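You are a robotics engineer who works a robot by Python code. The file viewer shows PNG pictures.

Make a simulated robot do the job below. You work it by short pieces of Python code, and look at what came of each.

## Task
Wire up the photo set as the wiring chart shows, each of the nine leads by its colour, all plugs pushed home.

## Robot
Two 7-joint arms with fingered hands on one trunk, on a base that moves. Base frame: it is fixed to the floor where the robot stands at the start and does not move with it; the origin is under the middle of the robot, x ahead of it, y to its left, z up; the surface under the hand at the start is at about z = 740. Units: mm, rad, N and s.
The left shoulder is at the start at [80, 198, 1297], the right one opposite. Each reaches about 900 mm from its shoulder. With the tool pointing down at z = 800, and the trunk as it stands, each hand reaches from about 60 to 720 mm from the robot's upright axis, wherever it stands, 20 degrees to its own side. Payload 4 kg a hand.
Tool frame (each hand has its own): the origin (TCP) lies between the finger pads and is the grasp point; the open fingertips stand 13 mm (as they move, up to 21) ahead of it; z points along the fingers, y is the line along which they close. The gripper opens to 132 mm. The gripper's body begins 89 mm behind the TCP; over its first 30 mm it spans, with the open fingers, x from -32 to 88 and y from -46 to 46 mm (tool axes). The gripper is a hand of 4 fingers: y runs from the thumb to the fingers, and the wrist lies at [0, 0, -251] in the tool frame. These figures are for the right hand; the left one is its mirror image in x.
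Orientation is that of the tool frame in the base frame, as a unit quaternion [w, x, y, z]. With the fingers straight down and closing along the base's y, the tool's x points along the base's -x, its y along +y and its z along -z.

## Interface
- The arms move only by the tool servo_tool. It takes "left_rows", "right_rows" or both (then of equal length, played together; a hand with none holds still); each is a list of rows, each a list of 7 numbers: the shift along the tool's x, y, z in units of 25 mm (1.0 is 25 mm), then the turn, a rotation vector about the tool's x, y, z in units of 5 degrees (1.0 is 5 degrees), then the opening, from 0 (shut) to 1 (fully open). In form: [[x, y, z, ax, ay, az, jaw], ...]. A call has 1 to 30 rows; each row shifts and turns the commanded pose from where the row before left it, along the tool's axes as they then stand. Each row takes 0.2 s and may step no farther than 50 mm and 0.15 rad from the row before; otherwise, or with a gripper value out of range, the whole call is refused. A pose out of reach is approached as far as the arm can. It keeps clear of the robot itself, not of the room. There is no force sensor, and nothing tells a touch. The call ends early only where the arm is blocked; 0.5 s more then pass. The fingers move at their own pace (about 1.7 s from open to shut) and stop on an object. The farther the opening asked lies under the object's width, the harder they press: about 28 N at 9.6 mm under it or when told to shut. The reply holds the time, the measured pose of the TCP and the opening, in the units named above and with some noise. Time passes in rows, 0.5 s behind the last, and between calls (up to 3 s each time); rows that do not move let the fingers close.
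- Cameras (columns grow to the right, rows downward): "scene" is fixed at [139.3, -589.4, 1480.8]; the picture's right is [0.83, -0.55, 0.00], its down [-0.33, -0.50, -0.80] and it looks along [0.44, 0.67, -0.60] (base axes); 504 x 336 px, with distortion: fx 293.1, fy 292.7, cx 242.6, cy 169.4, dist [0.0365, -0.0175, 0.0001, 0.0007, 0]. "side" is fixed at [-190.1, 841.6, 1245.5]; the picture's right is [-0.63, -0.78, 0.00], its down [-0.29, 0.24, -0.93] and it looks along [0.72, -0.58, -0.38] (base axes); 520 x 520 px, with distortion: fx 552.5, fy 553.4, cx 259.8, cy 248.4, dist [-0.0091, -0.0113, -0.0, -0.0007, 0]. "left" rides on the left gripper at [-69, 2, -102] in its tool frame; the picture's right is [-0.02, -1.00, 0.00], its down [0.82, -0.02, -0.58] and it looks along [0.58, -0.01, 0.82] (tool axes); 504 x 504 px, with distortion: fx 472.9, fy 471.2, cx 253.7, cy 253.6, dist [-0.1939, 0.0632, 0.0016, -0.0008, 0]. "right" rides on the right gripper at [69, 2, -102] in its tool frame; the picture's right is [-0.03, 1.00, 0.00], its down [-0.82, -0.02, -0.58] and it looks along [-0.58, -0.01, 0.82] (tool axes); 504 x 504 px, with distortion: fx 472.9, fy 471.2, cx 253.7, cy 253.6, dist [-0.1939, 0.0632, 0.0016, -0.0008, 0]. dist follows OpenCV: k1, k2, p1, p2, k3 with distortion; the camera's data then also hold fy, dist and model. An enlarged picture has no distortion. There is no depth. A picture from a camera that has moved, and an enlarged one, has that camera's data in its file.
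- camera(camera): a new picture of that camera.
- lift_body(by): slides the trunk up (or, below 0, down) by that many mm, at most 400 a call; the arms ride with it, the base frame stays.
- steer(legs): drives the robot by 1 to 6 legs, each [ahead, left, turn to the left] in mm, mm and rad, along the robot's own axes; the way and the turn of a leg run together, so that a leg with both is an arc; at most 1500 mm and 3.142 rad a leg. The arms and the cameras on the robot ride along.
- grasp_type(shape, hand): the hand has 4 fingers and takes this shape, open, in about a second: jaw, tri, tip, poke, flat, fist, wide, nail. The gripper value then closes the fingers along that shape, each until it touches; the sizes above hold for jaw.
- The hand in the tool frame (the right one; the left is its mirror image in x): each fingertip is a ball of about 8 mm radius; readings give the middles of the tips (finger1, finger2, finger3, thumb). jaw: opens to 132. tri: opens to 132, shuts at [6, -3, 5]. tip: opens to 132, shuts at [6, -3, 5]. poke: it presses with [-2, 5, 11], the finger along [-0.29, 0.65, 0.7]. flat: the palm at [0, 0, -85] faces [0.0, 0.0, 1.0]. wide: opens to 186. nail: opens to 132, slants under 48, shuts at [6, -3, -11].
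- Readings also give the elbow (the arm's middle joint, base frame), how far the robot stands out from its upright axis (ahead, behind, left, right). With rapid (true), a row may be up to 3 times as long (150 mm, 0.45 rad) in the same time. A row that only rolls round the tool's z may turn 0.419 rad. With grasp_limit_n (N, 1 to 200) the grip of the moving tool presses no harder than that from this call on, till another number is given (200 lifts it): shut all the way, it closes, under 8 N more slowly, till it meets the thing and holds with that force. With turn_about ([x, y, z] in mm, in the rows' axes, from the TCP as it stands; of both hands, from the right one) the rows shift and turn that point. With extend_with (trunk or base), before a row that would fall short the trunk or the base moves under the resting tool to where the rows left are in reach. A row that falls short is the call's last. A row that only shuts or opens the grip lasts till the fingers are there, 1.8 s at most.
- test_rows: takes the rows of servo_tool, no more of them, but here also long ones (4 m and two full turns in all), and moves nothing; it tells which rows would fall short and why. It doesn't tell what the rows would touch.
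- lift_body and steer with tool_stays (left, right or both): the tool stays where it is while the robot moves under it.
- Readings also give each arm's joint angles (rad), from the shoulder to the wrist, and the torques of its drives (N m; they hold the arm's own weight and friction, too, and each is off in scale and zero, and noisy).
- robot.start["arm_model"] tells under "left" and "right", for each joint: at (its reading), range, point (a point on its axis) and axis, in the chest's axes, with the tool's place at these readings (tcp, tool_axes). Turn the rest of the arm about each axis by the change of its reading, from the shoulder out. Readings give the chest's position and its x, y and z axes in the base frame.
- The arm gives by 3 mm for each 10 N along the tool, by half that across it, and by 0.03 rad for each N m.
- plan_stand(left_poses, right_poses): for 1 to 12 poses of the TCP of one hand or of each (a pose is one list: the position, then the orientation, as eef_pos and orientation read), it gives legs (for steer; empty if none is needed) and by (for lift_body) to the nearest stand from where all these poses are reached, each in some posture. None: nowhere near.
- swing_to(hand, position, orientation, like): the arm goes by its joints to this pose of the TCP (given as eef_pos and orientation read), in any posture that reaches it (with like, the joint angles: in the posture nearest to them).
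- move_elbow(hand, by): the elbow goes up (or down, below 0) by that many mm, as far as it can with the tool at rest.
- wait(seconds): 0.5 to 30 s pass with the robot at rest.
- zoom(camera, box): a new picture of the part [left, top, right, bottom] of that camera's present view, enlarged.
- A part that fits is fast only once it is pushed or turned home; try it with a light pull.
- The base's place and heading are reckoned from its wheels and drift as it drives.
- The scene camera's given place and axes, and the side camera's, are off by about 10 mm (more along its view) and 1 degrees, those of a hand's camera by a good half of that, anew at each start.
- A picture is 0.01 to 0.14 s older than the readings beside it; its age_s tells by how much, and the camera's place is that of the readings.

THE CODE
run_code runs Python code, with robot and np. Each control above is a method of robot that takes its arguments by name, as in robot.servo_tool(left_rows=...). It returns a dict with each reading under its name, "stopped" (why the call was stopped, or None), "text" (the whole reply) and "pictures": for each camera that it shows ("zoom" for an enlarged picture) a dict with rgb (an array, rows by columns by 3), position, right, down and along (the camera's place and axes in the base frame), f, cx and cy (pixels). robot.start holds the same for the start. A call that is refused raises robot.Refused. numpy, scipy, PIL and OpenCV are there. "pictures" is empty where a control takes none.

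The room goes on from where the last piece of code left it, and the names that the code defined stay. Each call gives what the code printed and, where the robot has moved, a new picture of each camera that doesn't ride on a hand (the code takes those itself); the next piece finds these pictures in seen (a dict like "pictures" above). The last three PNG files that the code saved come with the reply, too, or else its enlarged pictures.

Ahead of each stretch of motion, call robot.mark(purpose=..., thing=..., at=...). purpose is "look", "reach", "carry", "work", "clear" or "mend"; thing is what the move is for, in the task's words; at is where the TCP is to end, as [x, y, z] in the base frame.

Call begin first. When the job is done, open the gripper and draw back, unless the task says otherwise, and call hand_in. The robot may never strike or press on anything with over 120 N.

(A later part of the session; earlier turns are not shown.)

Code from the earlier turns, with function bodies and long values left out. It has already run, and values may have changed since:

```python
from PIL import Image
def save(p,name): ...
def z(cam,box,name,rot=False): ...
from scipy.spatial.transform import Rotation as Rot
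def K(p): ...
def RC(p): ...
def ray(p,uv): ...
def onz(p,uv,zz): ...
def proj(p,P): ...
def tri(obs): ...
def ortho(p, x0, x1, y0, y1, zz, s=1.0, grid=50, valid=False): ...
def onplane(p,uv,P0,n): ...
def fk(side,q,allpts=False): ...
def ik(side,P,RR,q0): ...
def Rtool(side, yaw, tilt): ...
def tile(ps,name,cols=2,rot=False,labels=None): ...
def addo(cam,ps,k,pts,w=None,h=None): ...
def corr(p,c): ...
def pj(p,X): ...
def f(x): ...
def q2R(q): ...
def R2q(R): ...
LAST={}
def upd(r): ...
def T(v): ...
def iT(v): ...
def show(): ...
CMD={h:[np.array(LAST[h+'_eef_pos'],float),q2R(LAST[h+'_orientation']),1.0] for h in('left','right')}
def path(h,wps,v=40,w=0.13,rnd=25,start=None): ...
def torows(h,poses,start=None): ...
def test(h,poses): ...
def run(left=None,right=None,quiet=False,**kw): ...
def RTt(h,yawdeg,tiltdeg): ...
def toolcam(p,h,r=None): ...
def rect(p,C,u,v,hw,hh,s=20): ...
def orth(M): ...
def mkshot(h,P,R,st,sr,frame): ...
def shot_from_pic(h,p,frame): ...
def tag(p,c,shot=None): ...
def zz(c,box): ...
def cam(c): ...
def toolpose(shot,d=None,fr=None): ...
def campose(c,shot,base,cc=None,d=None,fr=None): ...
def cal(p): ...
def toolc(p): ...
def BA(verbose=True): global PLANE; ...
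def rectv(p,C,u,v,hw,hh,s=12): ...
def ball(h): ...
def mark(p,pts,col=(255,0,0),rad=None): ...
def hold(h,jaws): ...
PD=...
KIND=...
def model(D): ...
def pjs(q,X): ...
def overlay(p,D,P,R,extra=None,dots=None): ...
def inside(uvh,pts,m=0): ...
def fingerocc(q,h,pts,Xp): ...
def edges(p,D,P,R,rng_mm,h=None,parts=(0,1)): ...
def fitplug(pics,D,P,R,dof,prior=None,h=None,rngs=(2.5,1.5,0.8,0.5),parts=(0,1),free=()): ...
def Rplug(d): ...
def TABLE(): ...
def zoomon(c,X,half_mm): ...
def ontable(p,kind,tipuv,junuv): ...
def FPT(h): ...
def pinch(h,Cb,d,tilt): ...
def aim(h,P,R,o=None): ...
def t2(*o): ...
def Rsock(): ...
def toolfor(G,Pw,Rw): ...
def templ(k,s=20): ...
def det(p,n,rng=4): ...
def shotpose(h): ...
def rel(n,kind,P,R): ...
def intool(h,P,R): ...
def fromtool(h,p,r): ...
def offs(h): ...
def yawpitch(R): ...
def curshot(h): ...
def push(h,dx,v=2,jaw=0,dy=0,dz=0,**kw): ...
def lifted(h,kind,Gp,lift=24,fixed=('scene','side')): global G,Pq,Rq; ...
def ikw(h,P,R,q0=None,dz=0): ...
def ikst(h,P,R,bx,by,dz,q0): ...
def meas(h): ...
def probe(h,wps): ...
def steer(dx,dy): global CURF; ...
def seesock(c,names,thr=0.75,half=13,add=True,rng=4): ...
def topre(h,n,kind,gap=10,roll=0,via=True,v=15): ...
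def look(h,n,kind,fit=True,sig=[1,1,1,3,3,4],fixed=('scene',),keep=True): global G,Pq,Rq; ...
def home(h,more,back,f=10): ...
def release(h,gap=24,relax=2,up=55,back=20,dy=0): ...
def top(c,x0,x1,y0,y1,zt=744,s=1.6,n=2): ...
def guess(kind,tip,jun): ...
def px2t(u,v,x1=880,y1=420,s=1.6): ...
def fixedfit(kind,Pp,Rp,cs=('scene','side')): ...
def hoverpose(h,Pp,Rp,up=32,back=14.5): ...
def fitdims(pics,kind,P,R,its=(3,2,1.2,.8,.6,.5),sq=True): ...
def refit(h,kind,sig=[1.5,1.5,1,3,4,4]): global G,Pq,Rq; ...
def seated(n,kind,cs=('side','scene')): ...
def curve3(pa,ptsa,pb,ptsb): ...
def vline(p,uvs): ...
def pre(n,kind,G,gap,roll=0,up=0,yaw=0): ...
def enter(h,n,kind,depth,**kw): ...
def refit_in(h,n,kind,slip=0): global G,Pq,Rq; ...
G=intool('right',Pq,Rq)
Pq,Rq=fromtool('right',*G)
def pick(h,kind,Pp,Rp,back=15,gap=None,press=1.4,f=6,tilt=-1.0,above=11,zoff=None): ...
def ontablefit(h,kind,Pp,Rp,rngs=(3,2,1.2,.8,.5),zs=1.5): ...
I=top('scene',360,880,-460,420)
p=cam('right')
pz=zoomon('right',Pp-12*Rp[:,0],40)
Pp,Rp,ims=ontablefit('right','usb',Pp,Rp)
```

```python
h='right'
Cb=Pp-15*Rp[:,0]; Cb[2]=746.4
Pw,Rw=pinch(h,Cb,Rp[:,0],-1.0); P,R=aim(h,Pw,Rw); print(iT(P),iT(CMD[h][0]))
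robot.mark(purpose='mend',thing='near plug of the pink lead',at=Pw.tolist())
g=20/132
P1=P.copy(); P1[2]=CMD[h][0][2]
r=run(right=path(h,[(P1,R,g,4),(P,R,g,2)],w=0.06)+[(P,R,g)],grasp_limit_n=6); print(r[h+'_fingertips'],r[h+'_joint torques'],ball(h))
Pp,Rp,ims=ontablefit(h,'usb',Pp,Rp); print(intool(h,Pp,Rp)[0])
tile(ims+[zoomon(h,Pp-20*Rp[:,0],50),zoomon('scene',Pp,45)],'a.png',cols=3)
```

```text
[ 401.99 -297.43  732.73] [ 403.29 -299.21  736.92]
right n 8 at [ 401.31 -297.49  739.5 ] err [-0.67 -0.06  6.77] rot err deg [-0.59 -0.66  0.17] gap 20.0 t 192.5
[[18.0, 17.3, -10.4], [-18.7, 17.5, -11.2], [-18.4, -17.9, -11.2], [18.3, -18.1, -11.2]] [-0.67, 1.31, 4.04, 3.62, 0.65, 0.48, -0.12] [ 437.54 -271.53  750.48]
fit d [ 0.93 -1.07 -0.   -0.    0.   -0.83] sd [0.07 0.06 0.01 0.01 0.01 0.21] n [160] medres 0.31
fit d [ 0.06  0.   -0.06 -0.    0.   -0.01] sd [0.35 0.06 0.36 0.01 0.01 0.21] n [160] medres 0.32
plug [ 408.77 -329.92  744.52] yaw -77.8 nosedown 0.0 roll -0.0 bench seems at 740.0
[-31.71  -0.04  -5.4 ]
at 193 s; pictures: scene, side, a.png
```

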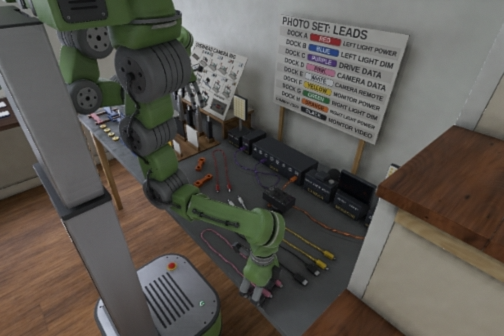

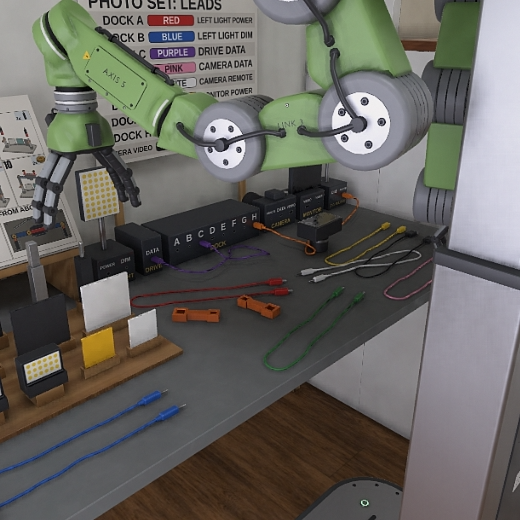

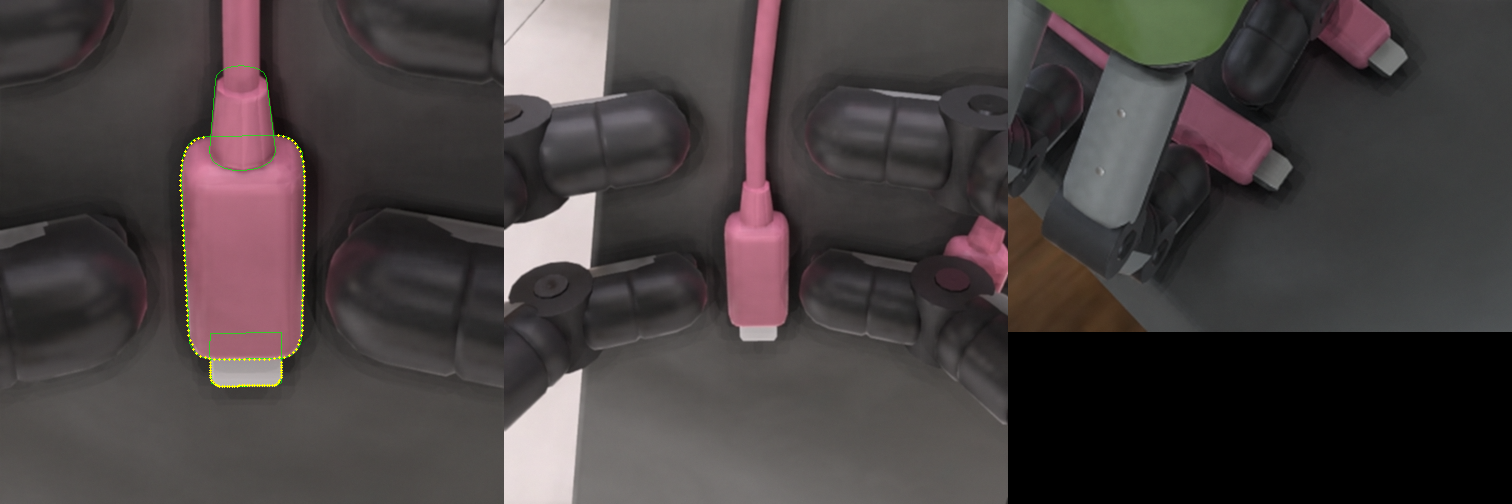

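```python
P,R,_=CMD[h]
Pa=P+[0,0,5.0]; Pb=Pa-6.5*R[:,1]*[1,1,0]; Pc=Pb+[0,0,-3.6]
robot.mark(purpose='mend',thing='near plug of the pink lead',at=Pc.tolist())
r=run(right=path(h,[(Pa,R,g,5),(Pb,R,g,4),(Pc,R,g,2)]),grasp_limit_n=6); print(r[h+'_fingertips'],r[h+'_joint torques'],ball(h))
Pp,Rp,ims=ontablefit(h,'usb',Pp-3*R[:,1],Rp); print(intool(h,Pp,Rp)[0])
tile(ims+[zoomon(h,Pp-20*Rp[:,0],50),zoomon('scene',Pp,45)],'a.png',cols=3)
```

```text
right n 7 at [ 395.98 -297.51  736.9 ] err [0.33 1.35 2.77] rot err deg [-0.22 -0.07  0.43] gap 20.4 t 194.2
[[18.0, 17.3, -10.4], [-17.9, 18.9, -11.5], [-18.4, -17.9, -11.2], [18.3, -18.1, -11.2]] [0.02, 4.51, 6.64, 5.94, -0.13, -0.07, 0.08] [ 432.97 -271.55  747.87]
fit d [-0.54  0.   -0.    0.    0.   -2.13] sd [0.07 0.06 0.01 0.01 0.01 0.2 ] n [161] medres 0.18
fit d [ 0.42  0.01 -0.42  0.    0.   -0.04] sd [0.37 0.06 0.37 0.01 0.01 0.2 ] n [160] medres 0.3
plug [ 405.81 -330.47  744.16] yaw -80.0 nosedown 0.0 roll -0.0 bench seems at 739.7
[-32.67   1.97  -7.93]
at 194 s; pictures: scene, side, a.png
```

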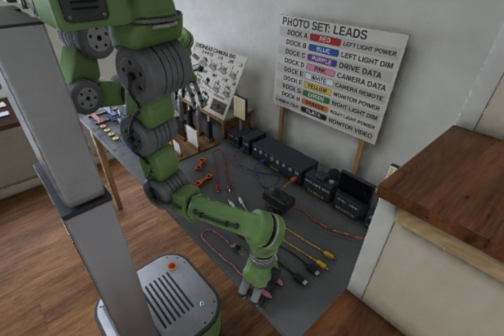

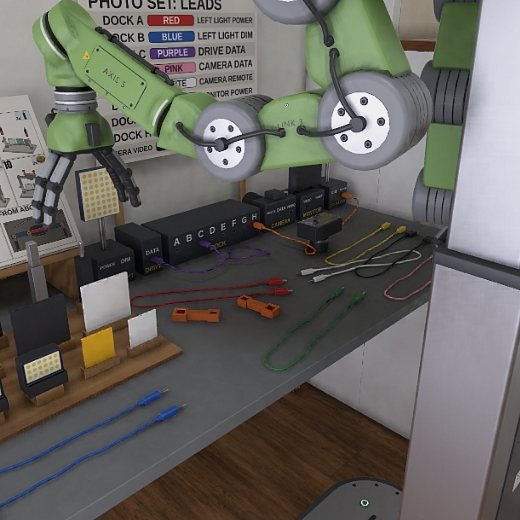

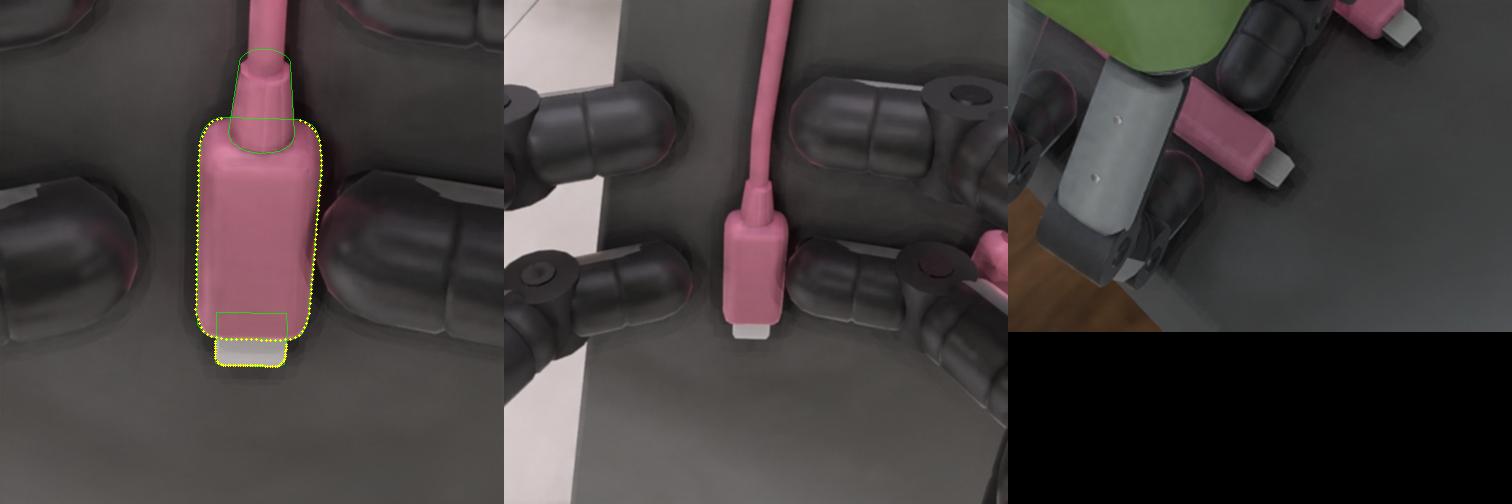

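```python
robot.mark(purpose='carry',thing='near plug of the pink lead',at=(CMD[h][0]+[0,0,26]).tolist())
r=run(right=hold(h,[0,0,0,0]),quiet=True,grasp_limit_n=6); print(r[h+'_fingertips'],r[h+'_joint torques'])
Gp=(np.array([-32.7,0,-7.9]),intool(h,Pp,Rp)[1])
lifted(h,'usb',Gp,lift=26,fixed=('scene',))
print(yawpitch(Rq), np.degrees(Rot.from_matrix(G[1]).as_euler('ZYX')))
```

```text
[[18.1, 6.3, -10.8], [-18.6, 12.7, -11.0], [-17.6, -12.6, -10.5], [18.0, -8.1, -10.5]] [-0.17, 3.86, 6.4, 5.68, -0.01, 0.11, 0.07]
right n 5 at [ 395.87 -296.7   762.4 ] err [0.22 2.17 2.27] rot err deg [-0.14 -0.15  0.43] gap 2.6 t 197.4
[[17.7, 6.0, -10.1], [-18.6, 12.7, -11.0], [-17.6, -12.6, -10.5], [18.0, -8.1, -10.5]]
fit d [ 0.03 -0.1   0.53  0.4  -1.16  5.23] sd [0.47 0.06 0.47 1.3  0.62 0.24] n [115] medres 0.13
in tool [-32.71  -0.1   -8.43] expected [-32.7   0.   -7.9] turn [ 0.4  -1.16  5.23]
yaw -74.7 nosedown -1.2 roll 0.5 [ 178.13    2.45 -179.5 ]
at 198 s; pictures: scene, side, a.png
```

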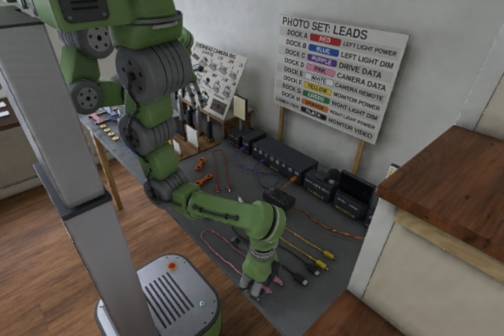

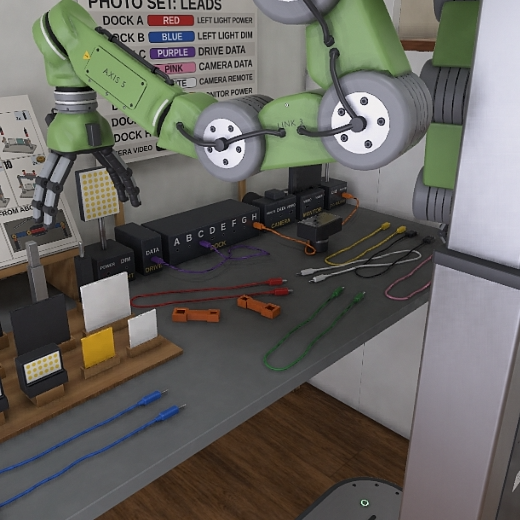

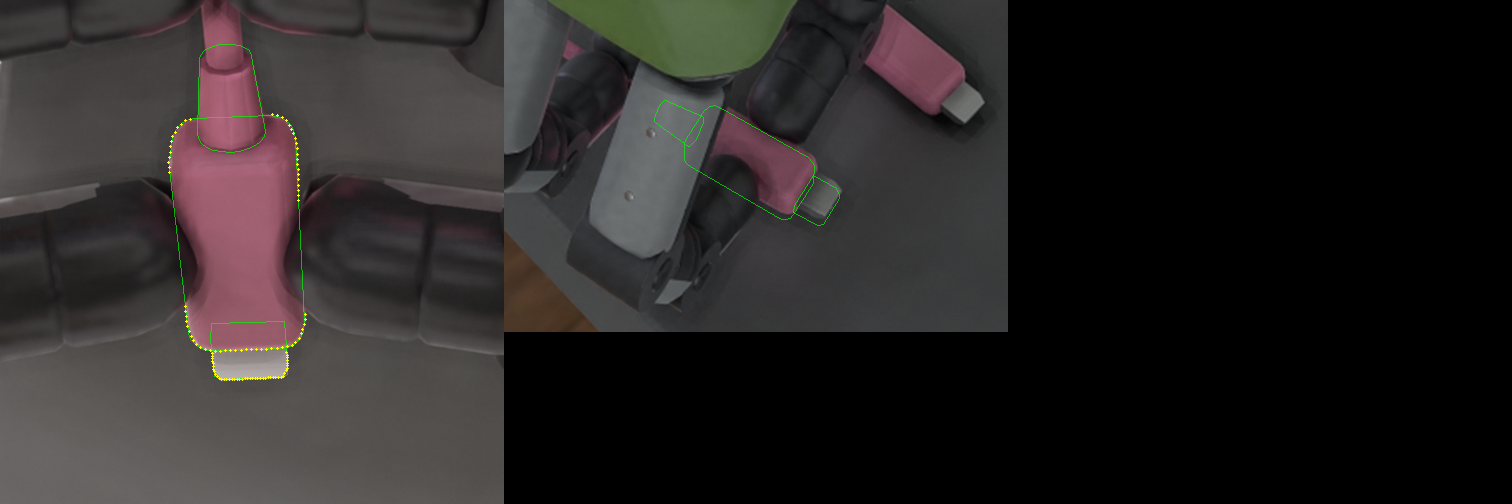

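```python
n='CD';kind='usb'
P1,R1_=aim(h,*pre(n,kind,G,10))
wps=[(T([560,-285,782]),RTt(h,-48,-1),0,40),(T([750,-250,782]),RTt(h,-8,-1),0,40),(P1+T([-10,-10,6]),R1_,0,25),(P1,R1_,0,10)]
print(probe(h,wps), iT(P1))
robot.mark(purpose='carry',thing='pink plug to camera DATA',at=P1.tolist())
r=run(right=path(h,wps)); print(r[h+'_fingertips'],r[h+'_joint angles'])
look(h,n,kind)
```

```text
every row is in reach [ 779.01 -157.79  767.66]
right n 17 at [ 779.82 -154.04  769.2 ] err [0.81 3.75 1.54] rot err deg [-0.29 -0.25  0.11] gap 2.1 t 205.1
[[17.7, 6.0, -10.1], [-18.6, 12.7, -11.0], [-17.6, -12.6, -10.5], [18.0, -8.1, -10.5]] [0.241, 0.297, 0.25, 1.168, 2.358, 2.176, 0.611]
right sockets score(dy,dz): REM:0.92(0.1,0.6) CD:0.94(0.7,0.5) CV:0.92(1.2,0.7)
fit d [-0.14  0.02  0.17  0.08  0.29  0.  ] sd [0.44 0.07 0.46 1.31 0.61 0.23] n [110] medres 0.16
tip rel CD [-11.2    0.75   0.41] face rel [-18.2    0.8    0.43] yaw -0.4 nosedown 0.2 roll -0.1
in tool [-32.56  -0.09  -8.59] was [-32.71  -0.1   -8.43]
at 207 s; pictures: scene, side, a.png
```

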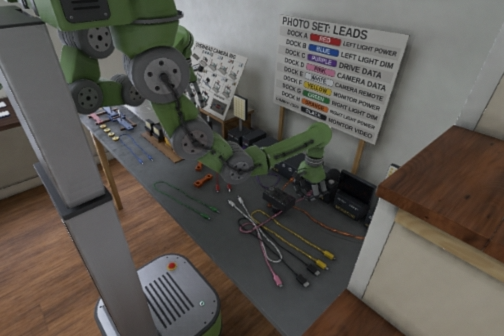

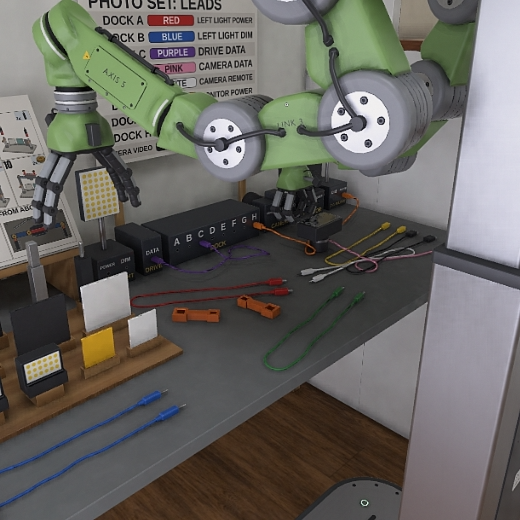

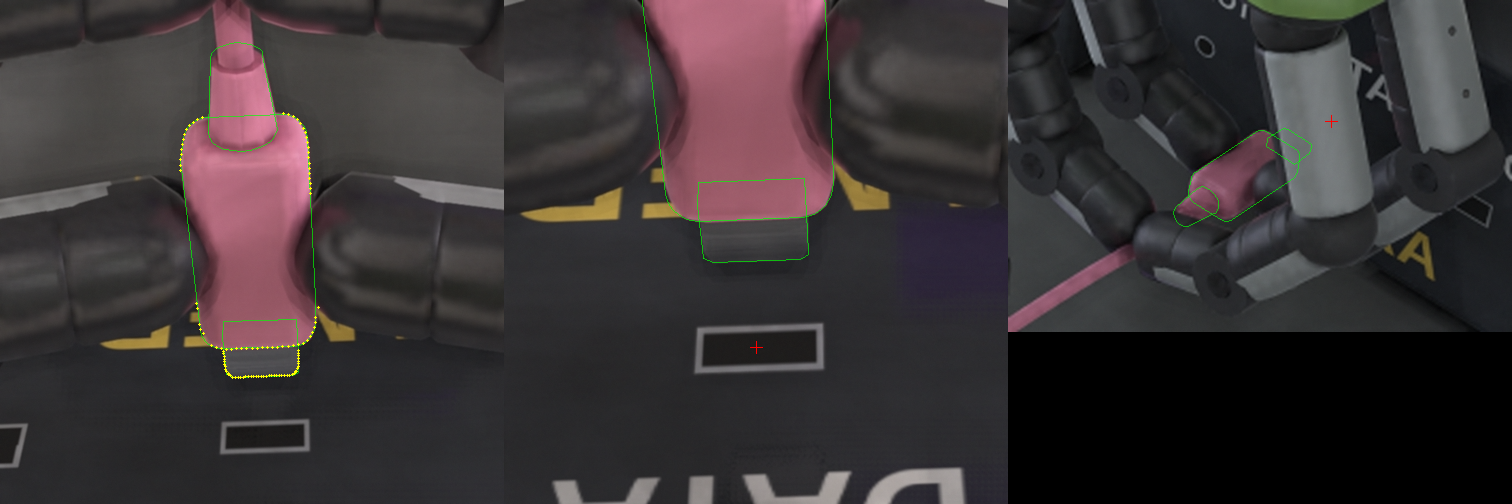

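```python
ims=enter(h,n,kind,7); tile(ims,'a.png')
```

```text
right n 8 at [ 794.81 -154.96  769.4 ] err [-2.41  3.92  2.27] rot err deg [-0.47 -0.07  0.17] gap 2.0 t 208.9
tq [-0.93, 19.5, 13.25, 7.69, 0.36, -0.96, 0.0] [[17.7, 6.0, -10.1], [-18.6, 12.7, -11.0], [-17.6, -12.6, -10.5], [18.0, -8.1, -10.5]]
tip rel CD [ 3.82  0.21 -0.25] face rel [-3.18  0.21 -0.22] yaw 0.1 nosedown 0.2 roll -0.2
at 209 s; pictures: scene, side, a.png
```

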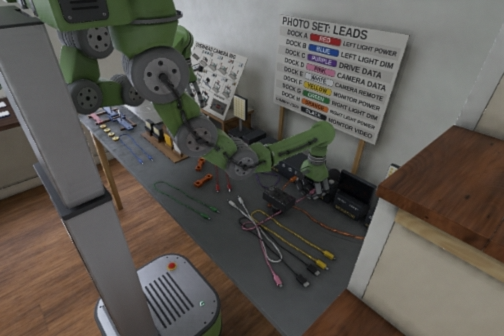

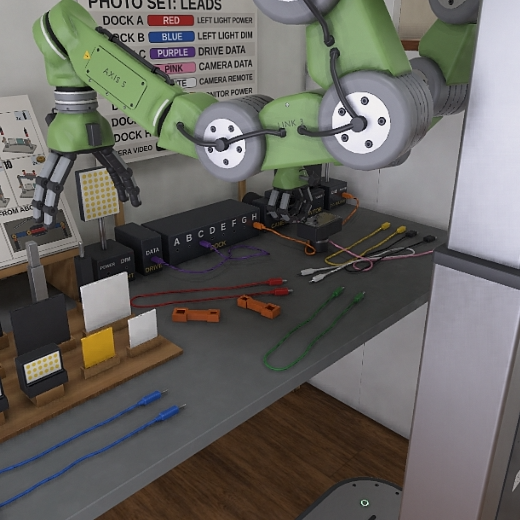

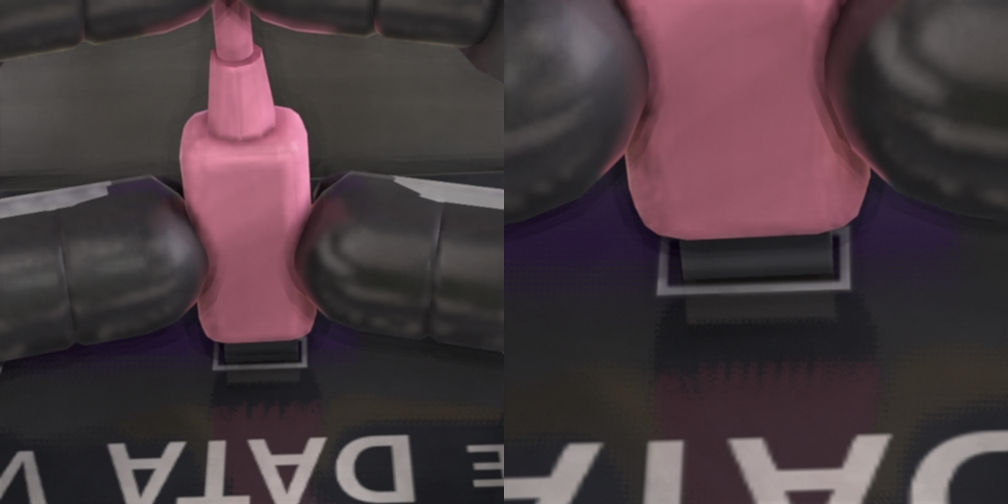

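```python
ims=home(h,7.5,9.5,f=10); tile(ims+seated(n,kind),'a.png',cols=2)
```

```text
right n 5 at [ 798.43 -154.95  766.7 ] err [-6.29  3.96 -0.43] rot err deg [-0.34  0.04  0.39] gap 1.7 t 210.1
[[17.7, 6.0, -10.1], [-18.1, 12.0, -11.6], [-17.6, -12.6, -10.5], [18.0, -8.1, -10.5]] tq [-1.22, 22.0, 14.67, 8.58, 0.55, -1.67, 0.14]
right n 5 at [ 797.68 -155.37  769.  ] err [2.46 3.5  1.87] rot err deg [-0.6  -0.29  0.4 ] gap 1.3 t 211.3
[[17.7, 6.0, -10.1], [-17.7, 11.8, -10.5], [-17.6, -12.6, -10.5], [18.0, -8.1, -10.5]] tq [0.67, 12.94, 10.1, 5.63, -0.47, 0.88, 0.01]
at 211 s; pictures: scene, side, a.png
```

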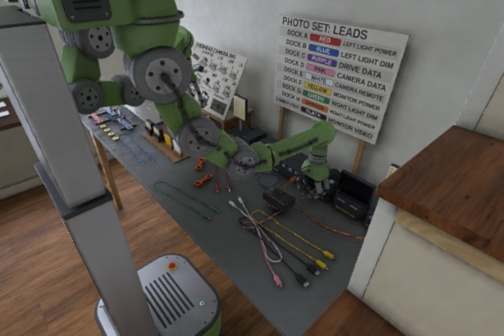

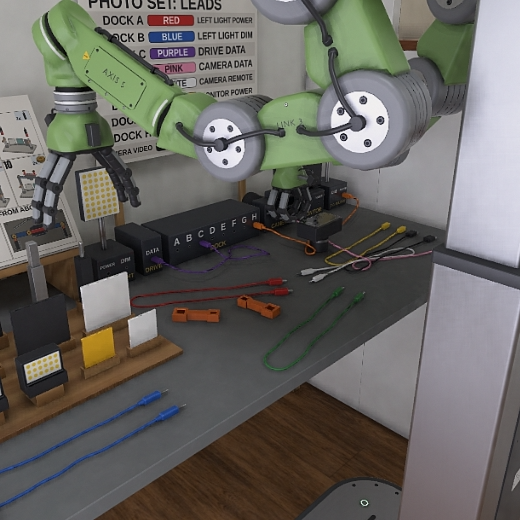

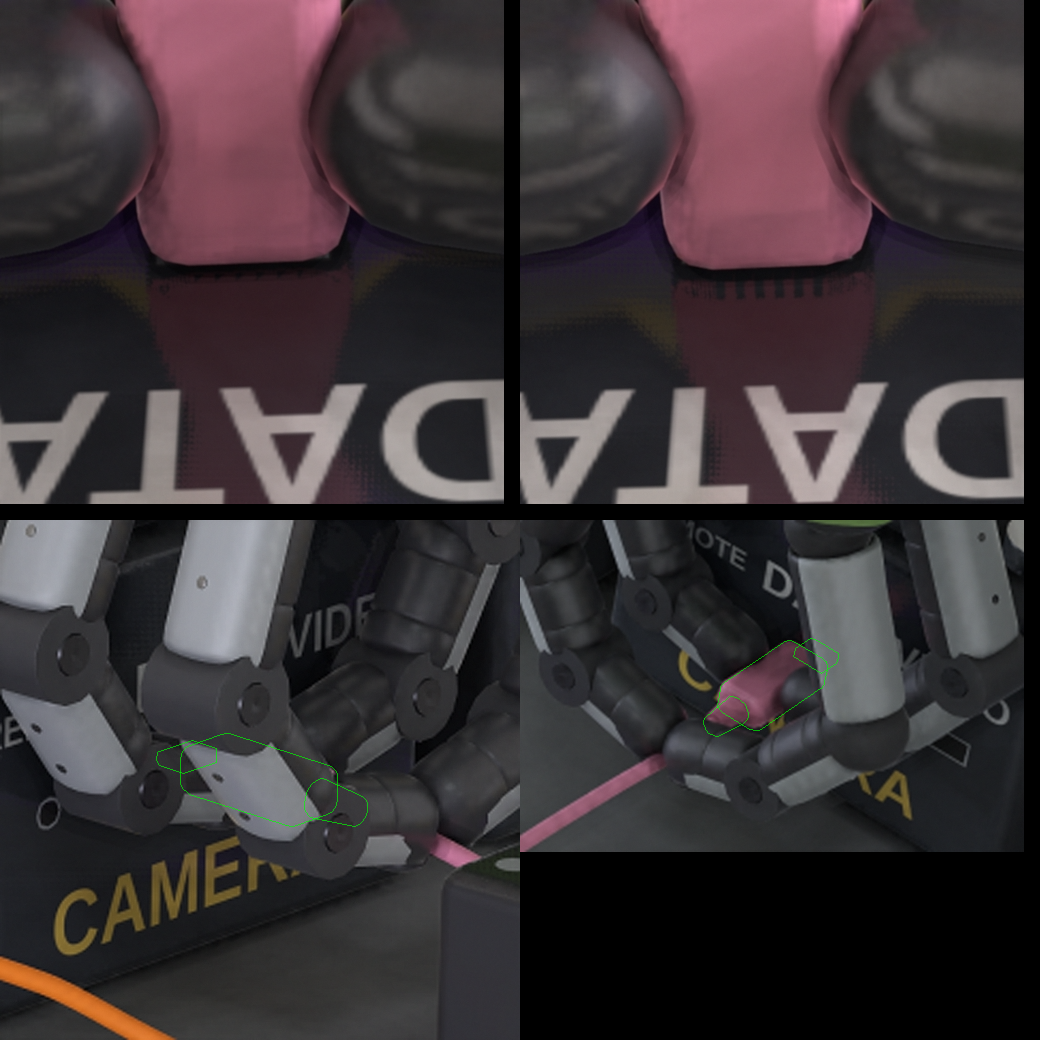

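```python
I=top('scene',360,880,-460,120,s=2); I.save('b.png')
```

```text
at 211 s; pictures: b.png
```

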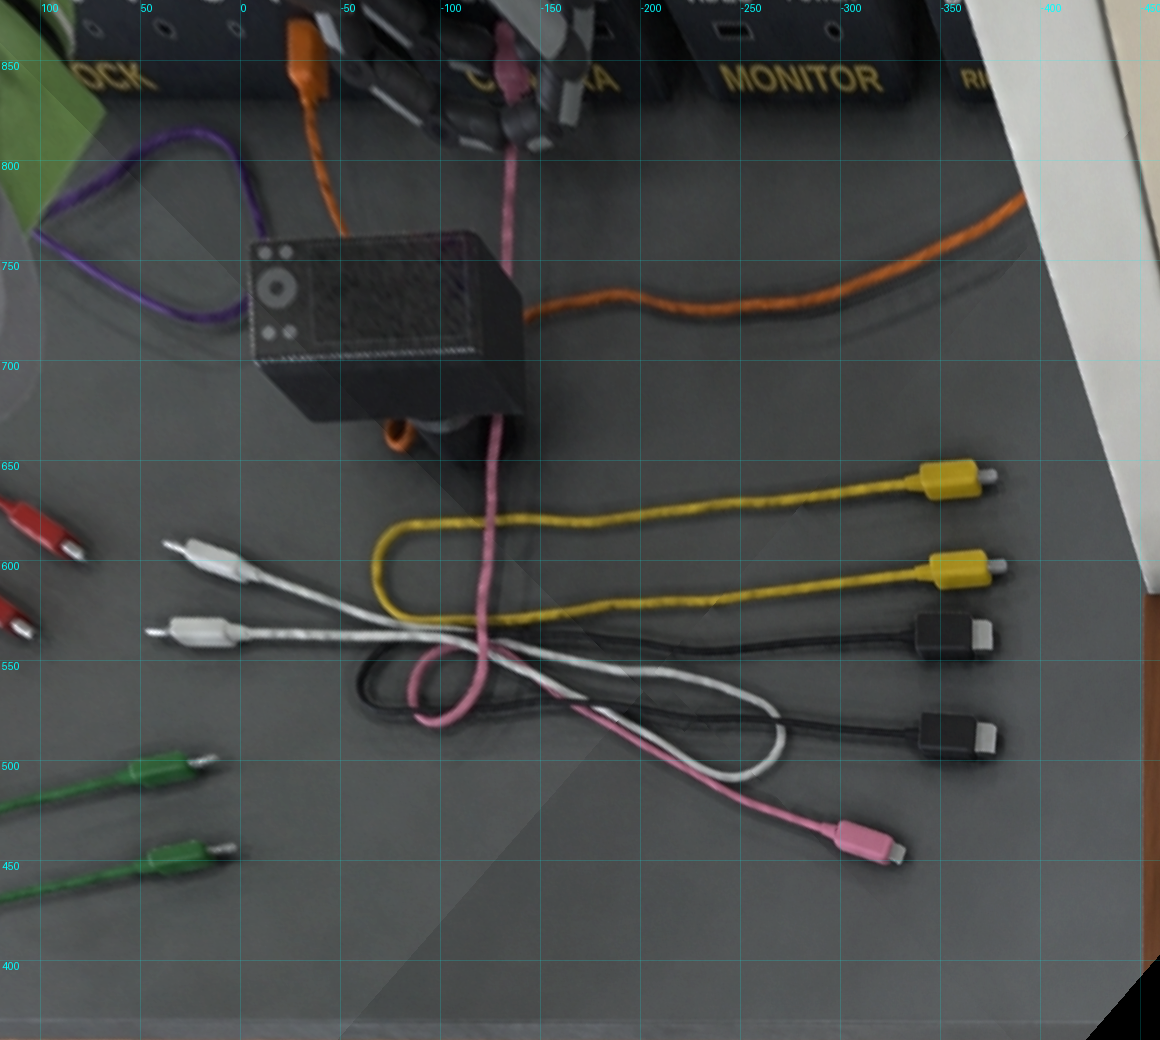

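```python
a=zoomon('scene',T([545,-120,745]),60); b=zoomon('side',T([545,-120,745]),70); c=zoomon('scene',T([520,-210,745]),70); d=zoomon('side',T([520,-210,745]),70)
def br(p,k=1.6,s=1.5):
    im=Image.fromarray(np.clip(np.asarray(p['rgb'])*k,0,255).astype(np.uint8)); return np.array(im.resize((int(im.width*s),int(im.height*s)),Image.BICUBIC))
tile([br(a),br(b),br(c),br(d)],'a.png')
```

```text
at 211 s; pictures: a.png
```

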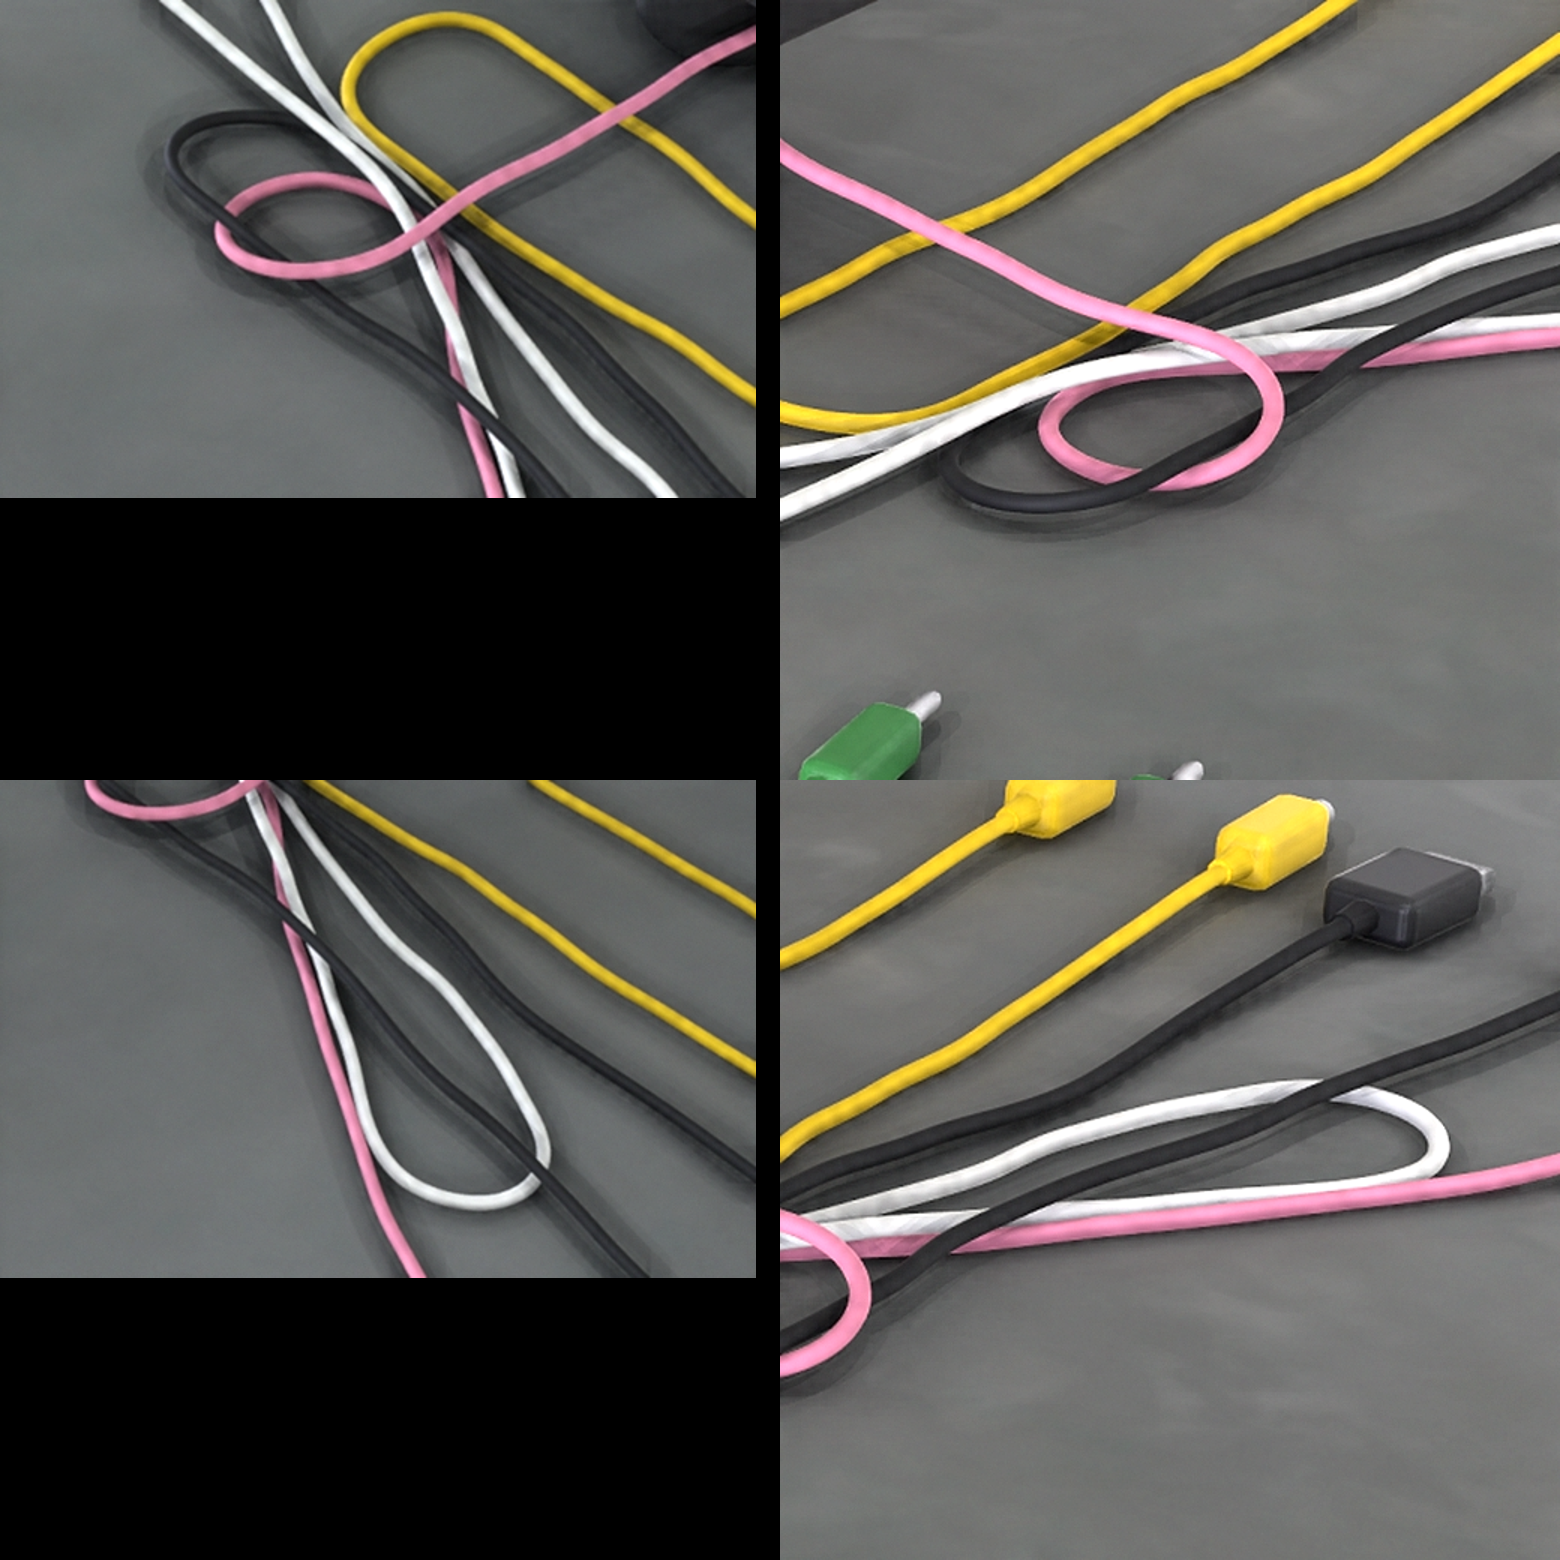

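```python
def pinchr(h,Cb,d,tilt,roll):
    d=np.array([d[0],d[1],0.]); d/=np.linalg.norm(d)
    R=Rot.from_rotvec(d*np.radians(roll)).as_matrix()@Rtool(h,np.arctan2(d[1],d[0]),np.radians(tilt)); return np.array(Cb)-R@FPT(h),R
def hov(h,Pp,Rp,up=30,back=14.5,roll=0,tilt=-1):
    Cb=Pp-back*Rp[:,0]; Cb[2]=748+up; return pinchr(h,Cb,Rp[:,0],tilt,roll)
def letgo(h,gap=24,relax=2,up=24):
    """poses that open the fingers and lift them off the seated plug; returns (first rows, waypoints, start)"""
    P,R,_=CMD[h]; P=P+Rsock()@[relax,0,0]; g=gap/132; u=-R[:,2]
    return [(P,R,g)]*3,[(P+u*up+T([-3,0,0]),R,g,12)],(P,R,g)
Pp,Rp=guess('usb',(452,-333),(466,-291)); Pp,Rp,ims=fixedfit('usb',Pp,Rp)
Ph,Rh=aim(h,*hov(h,Pp,Rp,roll=5),o=(T([0.3,2,2.2]),np.eye(3)))
first,w0,st=letgo(h); g=22/132
wps=w0+[(T([768,-210,832]),RTt(h,-12,-1),g,30),(T([620,-285,822]),RTt(h,-60,-1),g,42),(Ph+[0,0,14],Rh,g,42),(Ph,Rh,g,12)]
print(probe(h,wps)); tile(ims,'a.png')
```

```text
fit d [ 0.31 -0.13 -0.    0.   -0.   -0.4 ] sd [0.14 0.11 0.01 0.01 0.01 0.42] n [110, 0] medres 0.55
plug [ 454.27 -325.78  744.54] yaw -108.6 nosedown -0.0 roll 0.0
every row is in reach
at 211 s; pictures: scene, side, a.png
```

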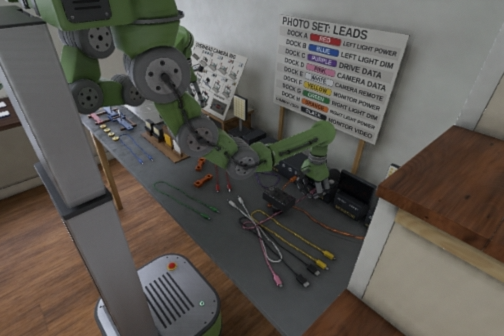

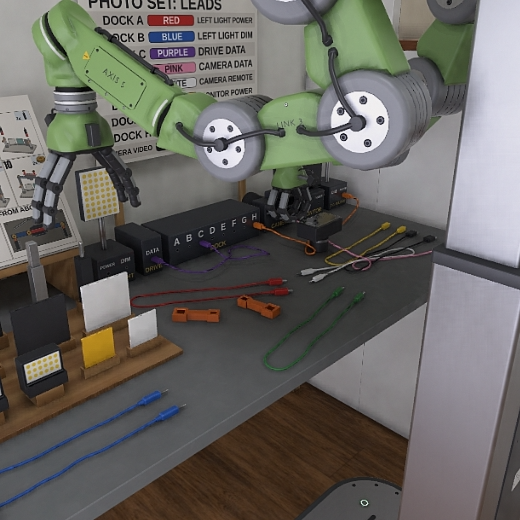

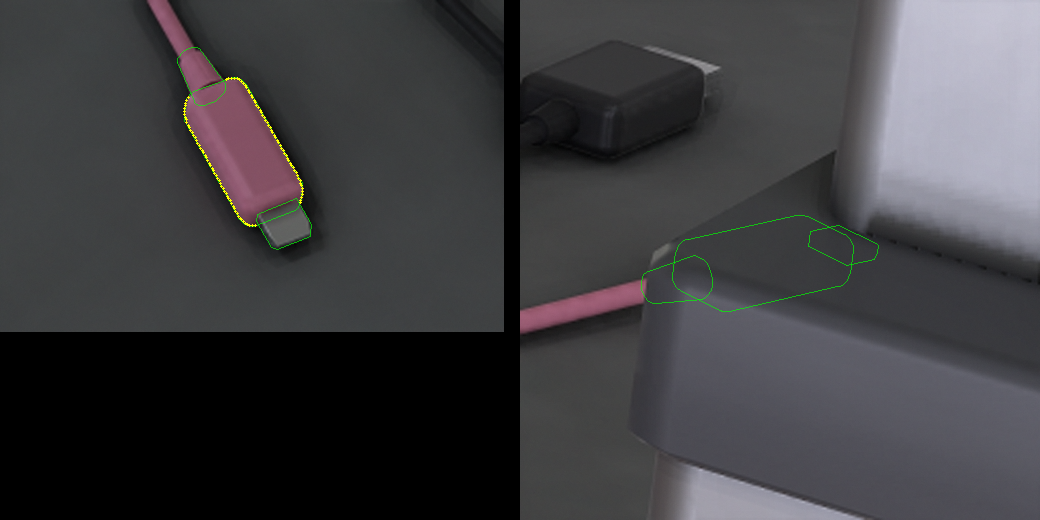

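```python
def go(h,first,wps,st,thing,nclear=1):
    ps=first+path(h,wps,start=st)
    robot.mark(purpose='reach',thing=thing,at=wps[-1][0].tolist())
    return run(**{h:ps})
robot.mark(purpose='clear',thing='pink plug in camera DATA',at=w0[0][0].tolist())
r=run(right=first,quiet=True)
robot.mark(purpose='reach',thing='other plug of the pink lead',at=Ph.tolist())
r=run(right=path(h,wps,start=st)); print(r[h+'_joint torques'],r[h+'_joint angles'],r[h+'_fingertips'])
Pp,Rp,ims=ontablefit(h,'usb',Pp,Rp); print(intool(h,Pp,Rp)[0])
tile(ims+[cam(h)]+seated('CD','usb'),'a.png',cols=2)
```

```text
right n 21 at [ 466.68 -294.83  767.7 ] err [1.22 2.31 3.14] rot err deg [-0.25 -0.14  0.22] gap 23.0 t 217.0
[0.02, 4.44, 7.58, 6.72, -0.02, 0.1, -0.02] [1.143, -0.304, 0.223, 1.93, 2.41, 2.255, 1.538] [[17.8, 18.6, -10.9], [-17.9, 19.2, -11.2], [-18.0, -18.7, -10.4], [17.4, -18.7, -10.8]]
fit d [ 0.46 -2.26 -0.    0.    0.   -0.4 ] sd [0.07 0.05 0.01 0.01 0.01 0.2 ] n [166] medres 0.34
fit d [ 0.21  0.01 -0.27  0.    0.   -0.01] sd [0.35 0.05 0.45 0.01 0.01 0.2 ] n [166] medres 0.36
plug [ 451.92 -325.68  744.27] yaw -109.0 nosedown 0.0 roll 0.0 bench seems at 739.8
[-32.4   -5.32  22.59]
at 217 s; pictures: scene, side, a.png
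```

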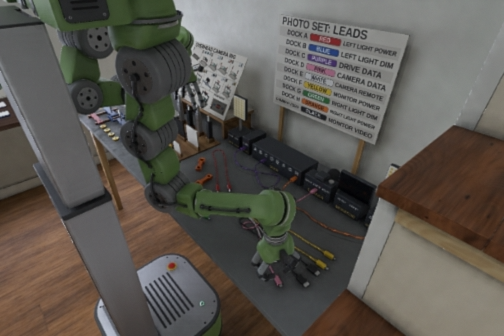

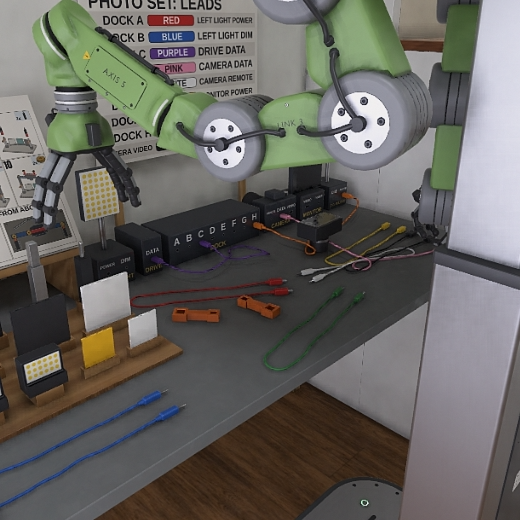

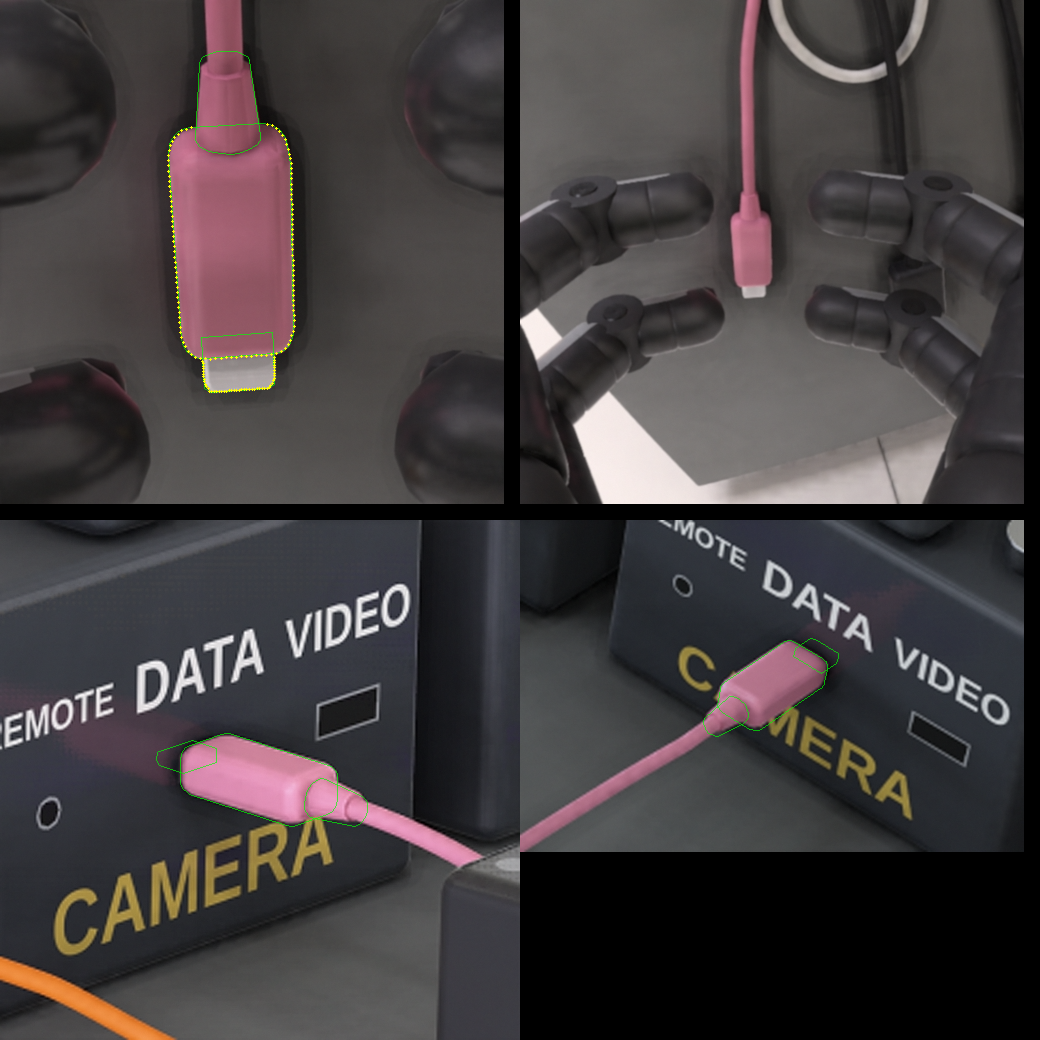

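```python
def pick2(h,kind,Pp,Rp,back=15,gap=None,press=1.2,f=6,tilt=-1.0,roll=0,zoff=2.5,side=0,close=True,zt=None):
    D=PD[kind]; gp=(gap or D['Wd']+9); g=gp/132; nail=LAST[h+'_shape']=='nail'; zt=zt or (748.7 if nail else 750.3)
    Cb=Pp-back*Rp[:,0]+side*Rp[:,1]; Cb[2]=zt-press+(gp/2+7.6)*abs(np.sin(np.radians(roll)))
    Pw,Rw=pinchr(h,Cb,Rp[:,0],tilt,roll); P,R=aim(h,Pw,Rw); P[2]=Pw[2]-zoff
    print('cmd',iT(P))
    r=run(**{h:path(h,[(P+[0,0,10],R,g,12),(P,R,g,6)])},grasp_limit_n=f); print(r[h+'_fingertips'],r[h+'_joint torques'],'ball z',ball(h)[2].round(1))
    a=zoomon(h,Pp-20*Rp[:,0],36); Gp=(Rw.T@(Pp-Pw-[0,0,press]),Rw.T@Rp)
    if not close: return Gp,[a]
    r=run(**{h:hold(h,[0,0,0,0])},quiet=True); print(r[h+'_fingertips'],r[h+'_joint torques'],'ball z',ball(h)[2].round(1))
    b=zoomon(h,Pp-20*Rp[:,0],36)
    return Gp,[a,b]
robot.mark(purpose='reach',thing='other plug of the pink lead',at=(Pp-33*Rp[:,0]).tolist())
Gp,ims=pick2(h,'usb',Pp,Rp,roll=5,press=1.3); print(Gp[0]); tile(ims,'a.png')
```

```text
cmd [ 464.01 -295.48  735.28]
right n 5 at [ 464.61 -294.51  739.2 ] err [0.59 0.97 3.92] rot err deg [-0.44 -0.13  0.27] gap 23.0 t 218.5
[[17.8, 18.6, -10.9], [-17.9, 19.2, -11.2], [-18.0, -18.7, -10.4], [17.4, -18.7, -10.8]] [0.02, 4.0, 6.71, 6.46, 0.13, 0.09, 0.05] ball z 749.7
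[[18.9, 6.0, -11.2], [-18.1, 12.6, -12.7], [-17.7, -12.3, -11.5], [17.8, -7.7, -10.2]] [0.02, 4.51, 6.55, 6.57, 0.11, -0.07, 0.07] ball z 750.5
[-33.1   -0.53  -5.83]
at 220 s; pictures: scene, side, a.png
```

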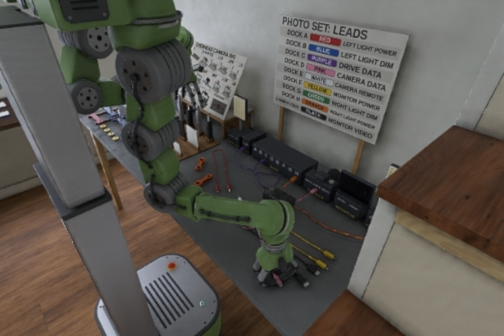

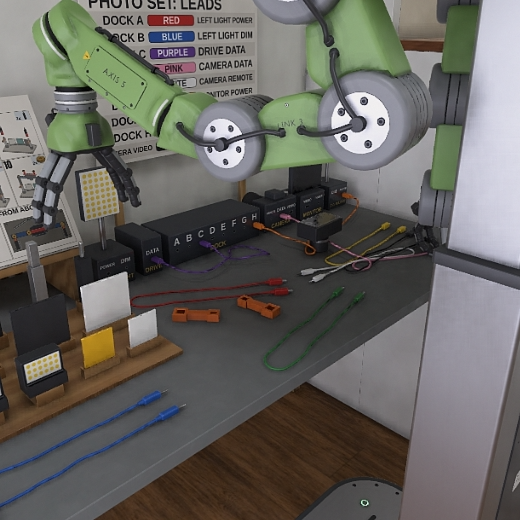

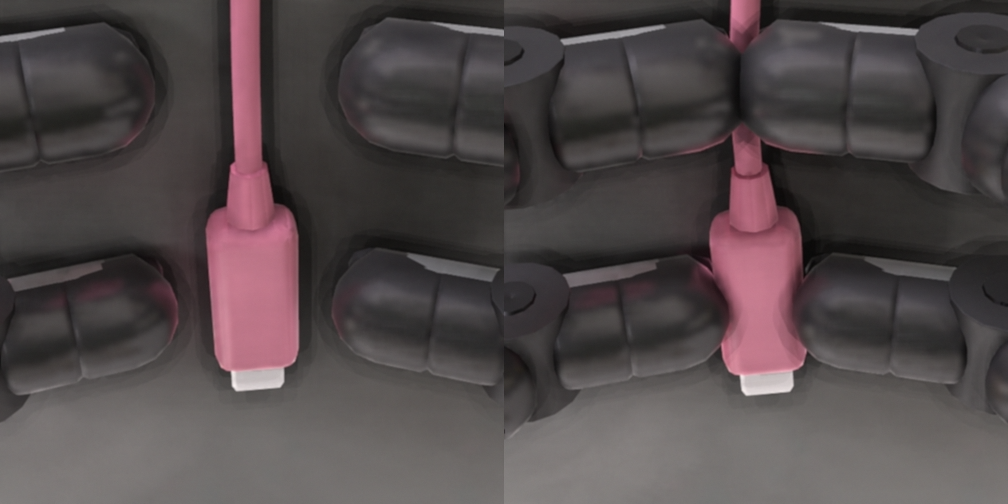

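```python
robot.mark(purpose='carry',thing='other plug of the pink lead',at=(CMD[h][0]+[0,0,26]).tolist())
lifted(h,'usb',Gp,lift=26,fixed=('scene','side')); print(yawpitch(Rq), np.degrees(Rot.from_matrix(G[1]).as_euler('ZYX')))
```

```text
right n 5 at [ 464.38 -294.79  764.2 ] err [0.36 0.7  2.92] rot err deg [-0.38 -0.22  0.27] gap 2.0 t 221.8
[[18.9, 6.0, -11.2], [-18.1, 12.6, -12.7], [-17.7, -12.3, -11.5], [17.8, -7.7, -10.2]]
fit d [ 0.04  0.24  1.12  1.21 -1.29  1.35] sd [0.46 0.07 0.46 1.27 0.6  0.23] n [115] medres 0.15
in tool [-33.13  -0.19  -6.92] expected [-33.1   -0.53  -5.83] turn [ 1.21 -1.29  1.35]
yaw -107.6 nosedown -1.4 roll 1.3 [178.55   2.18 176.17]
at 222 s; pictures: scene, side, a.png
```

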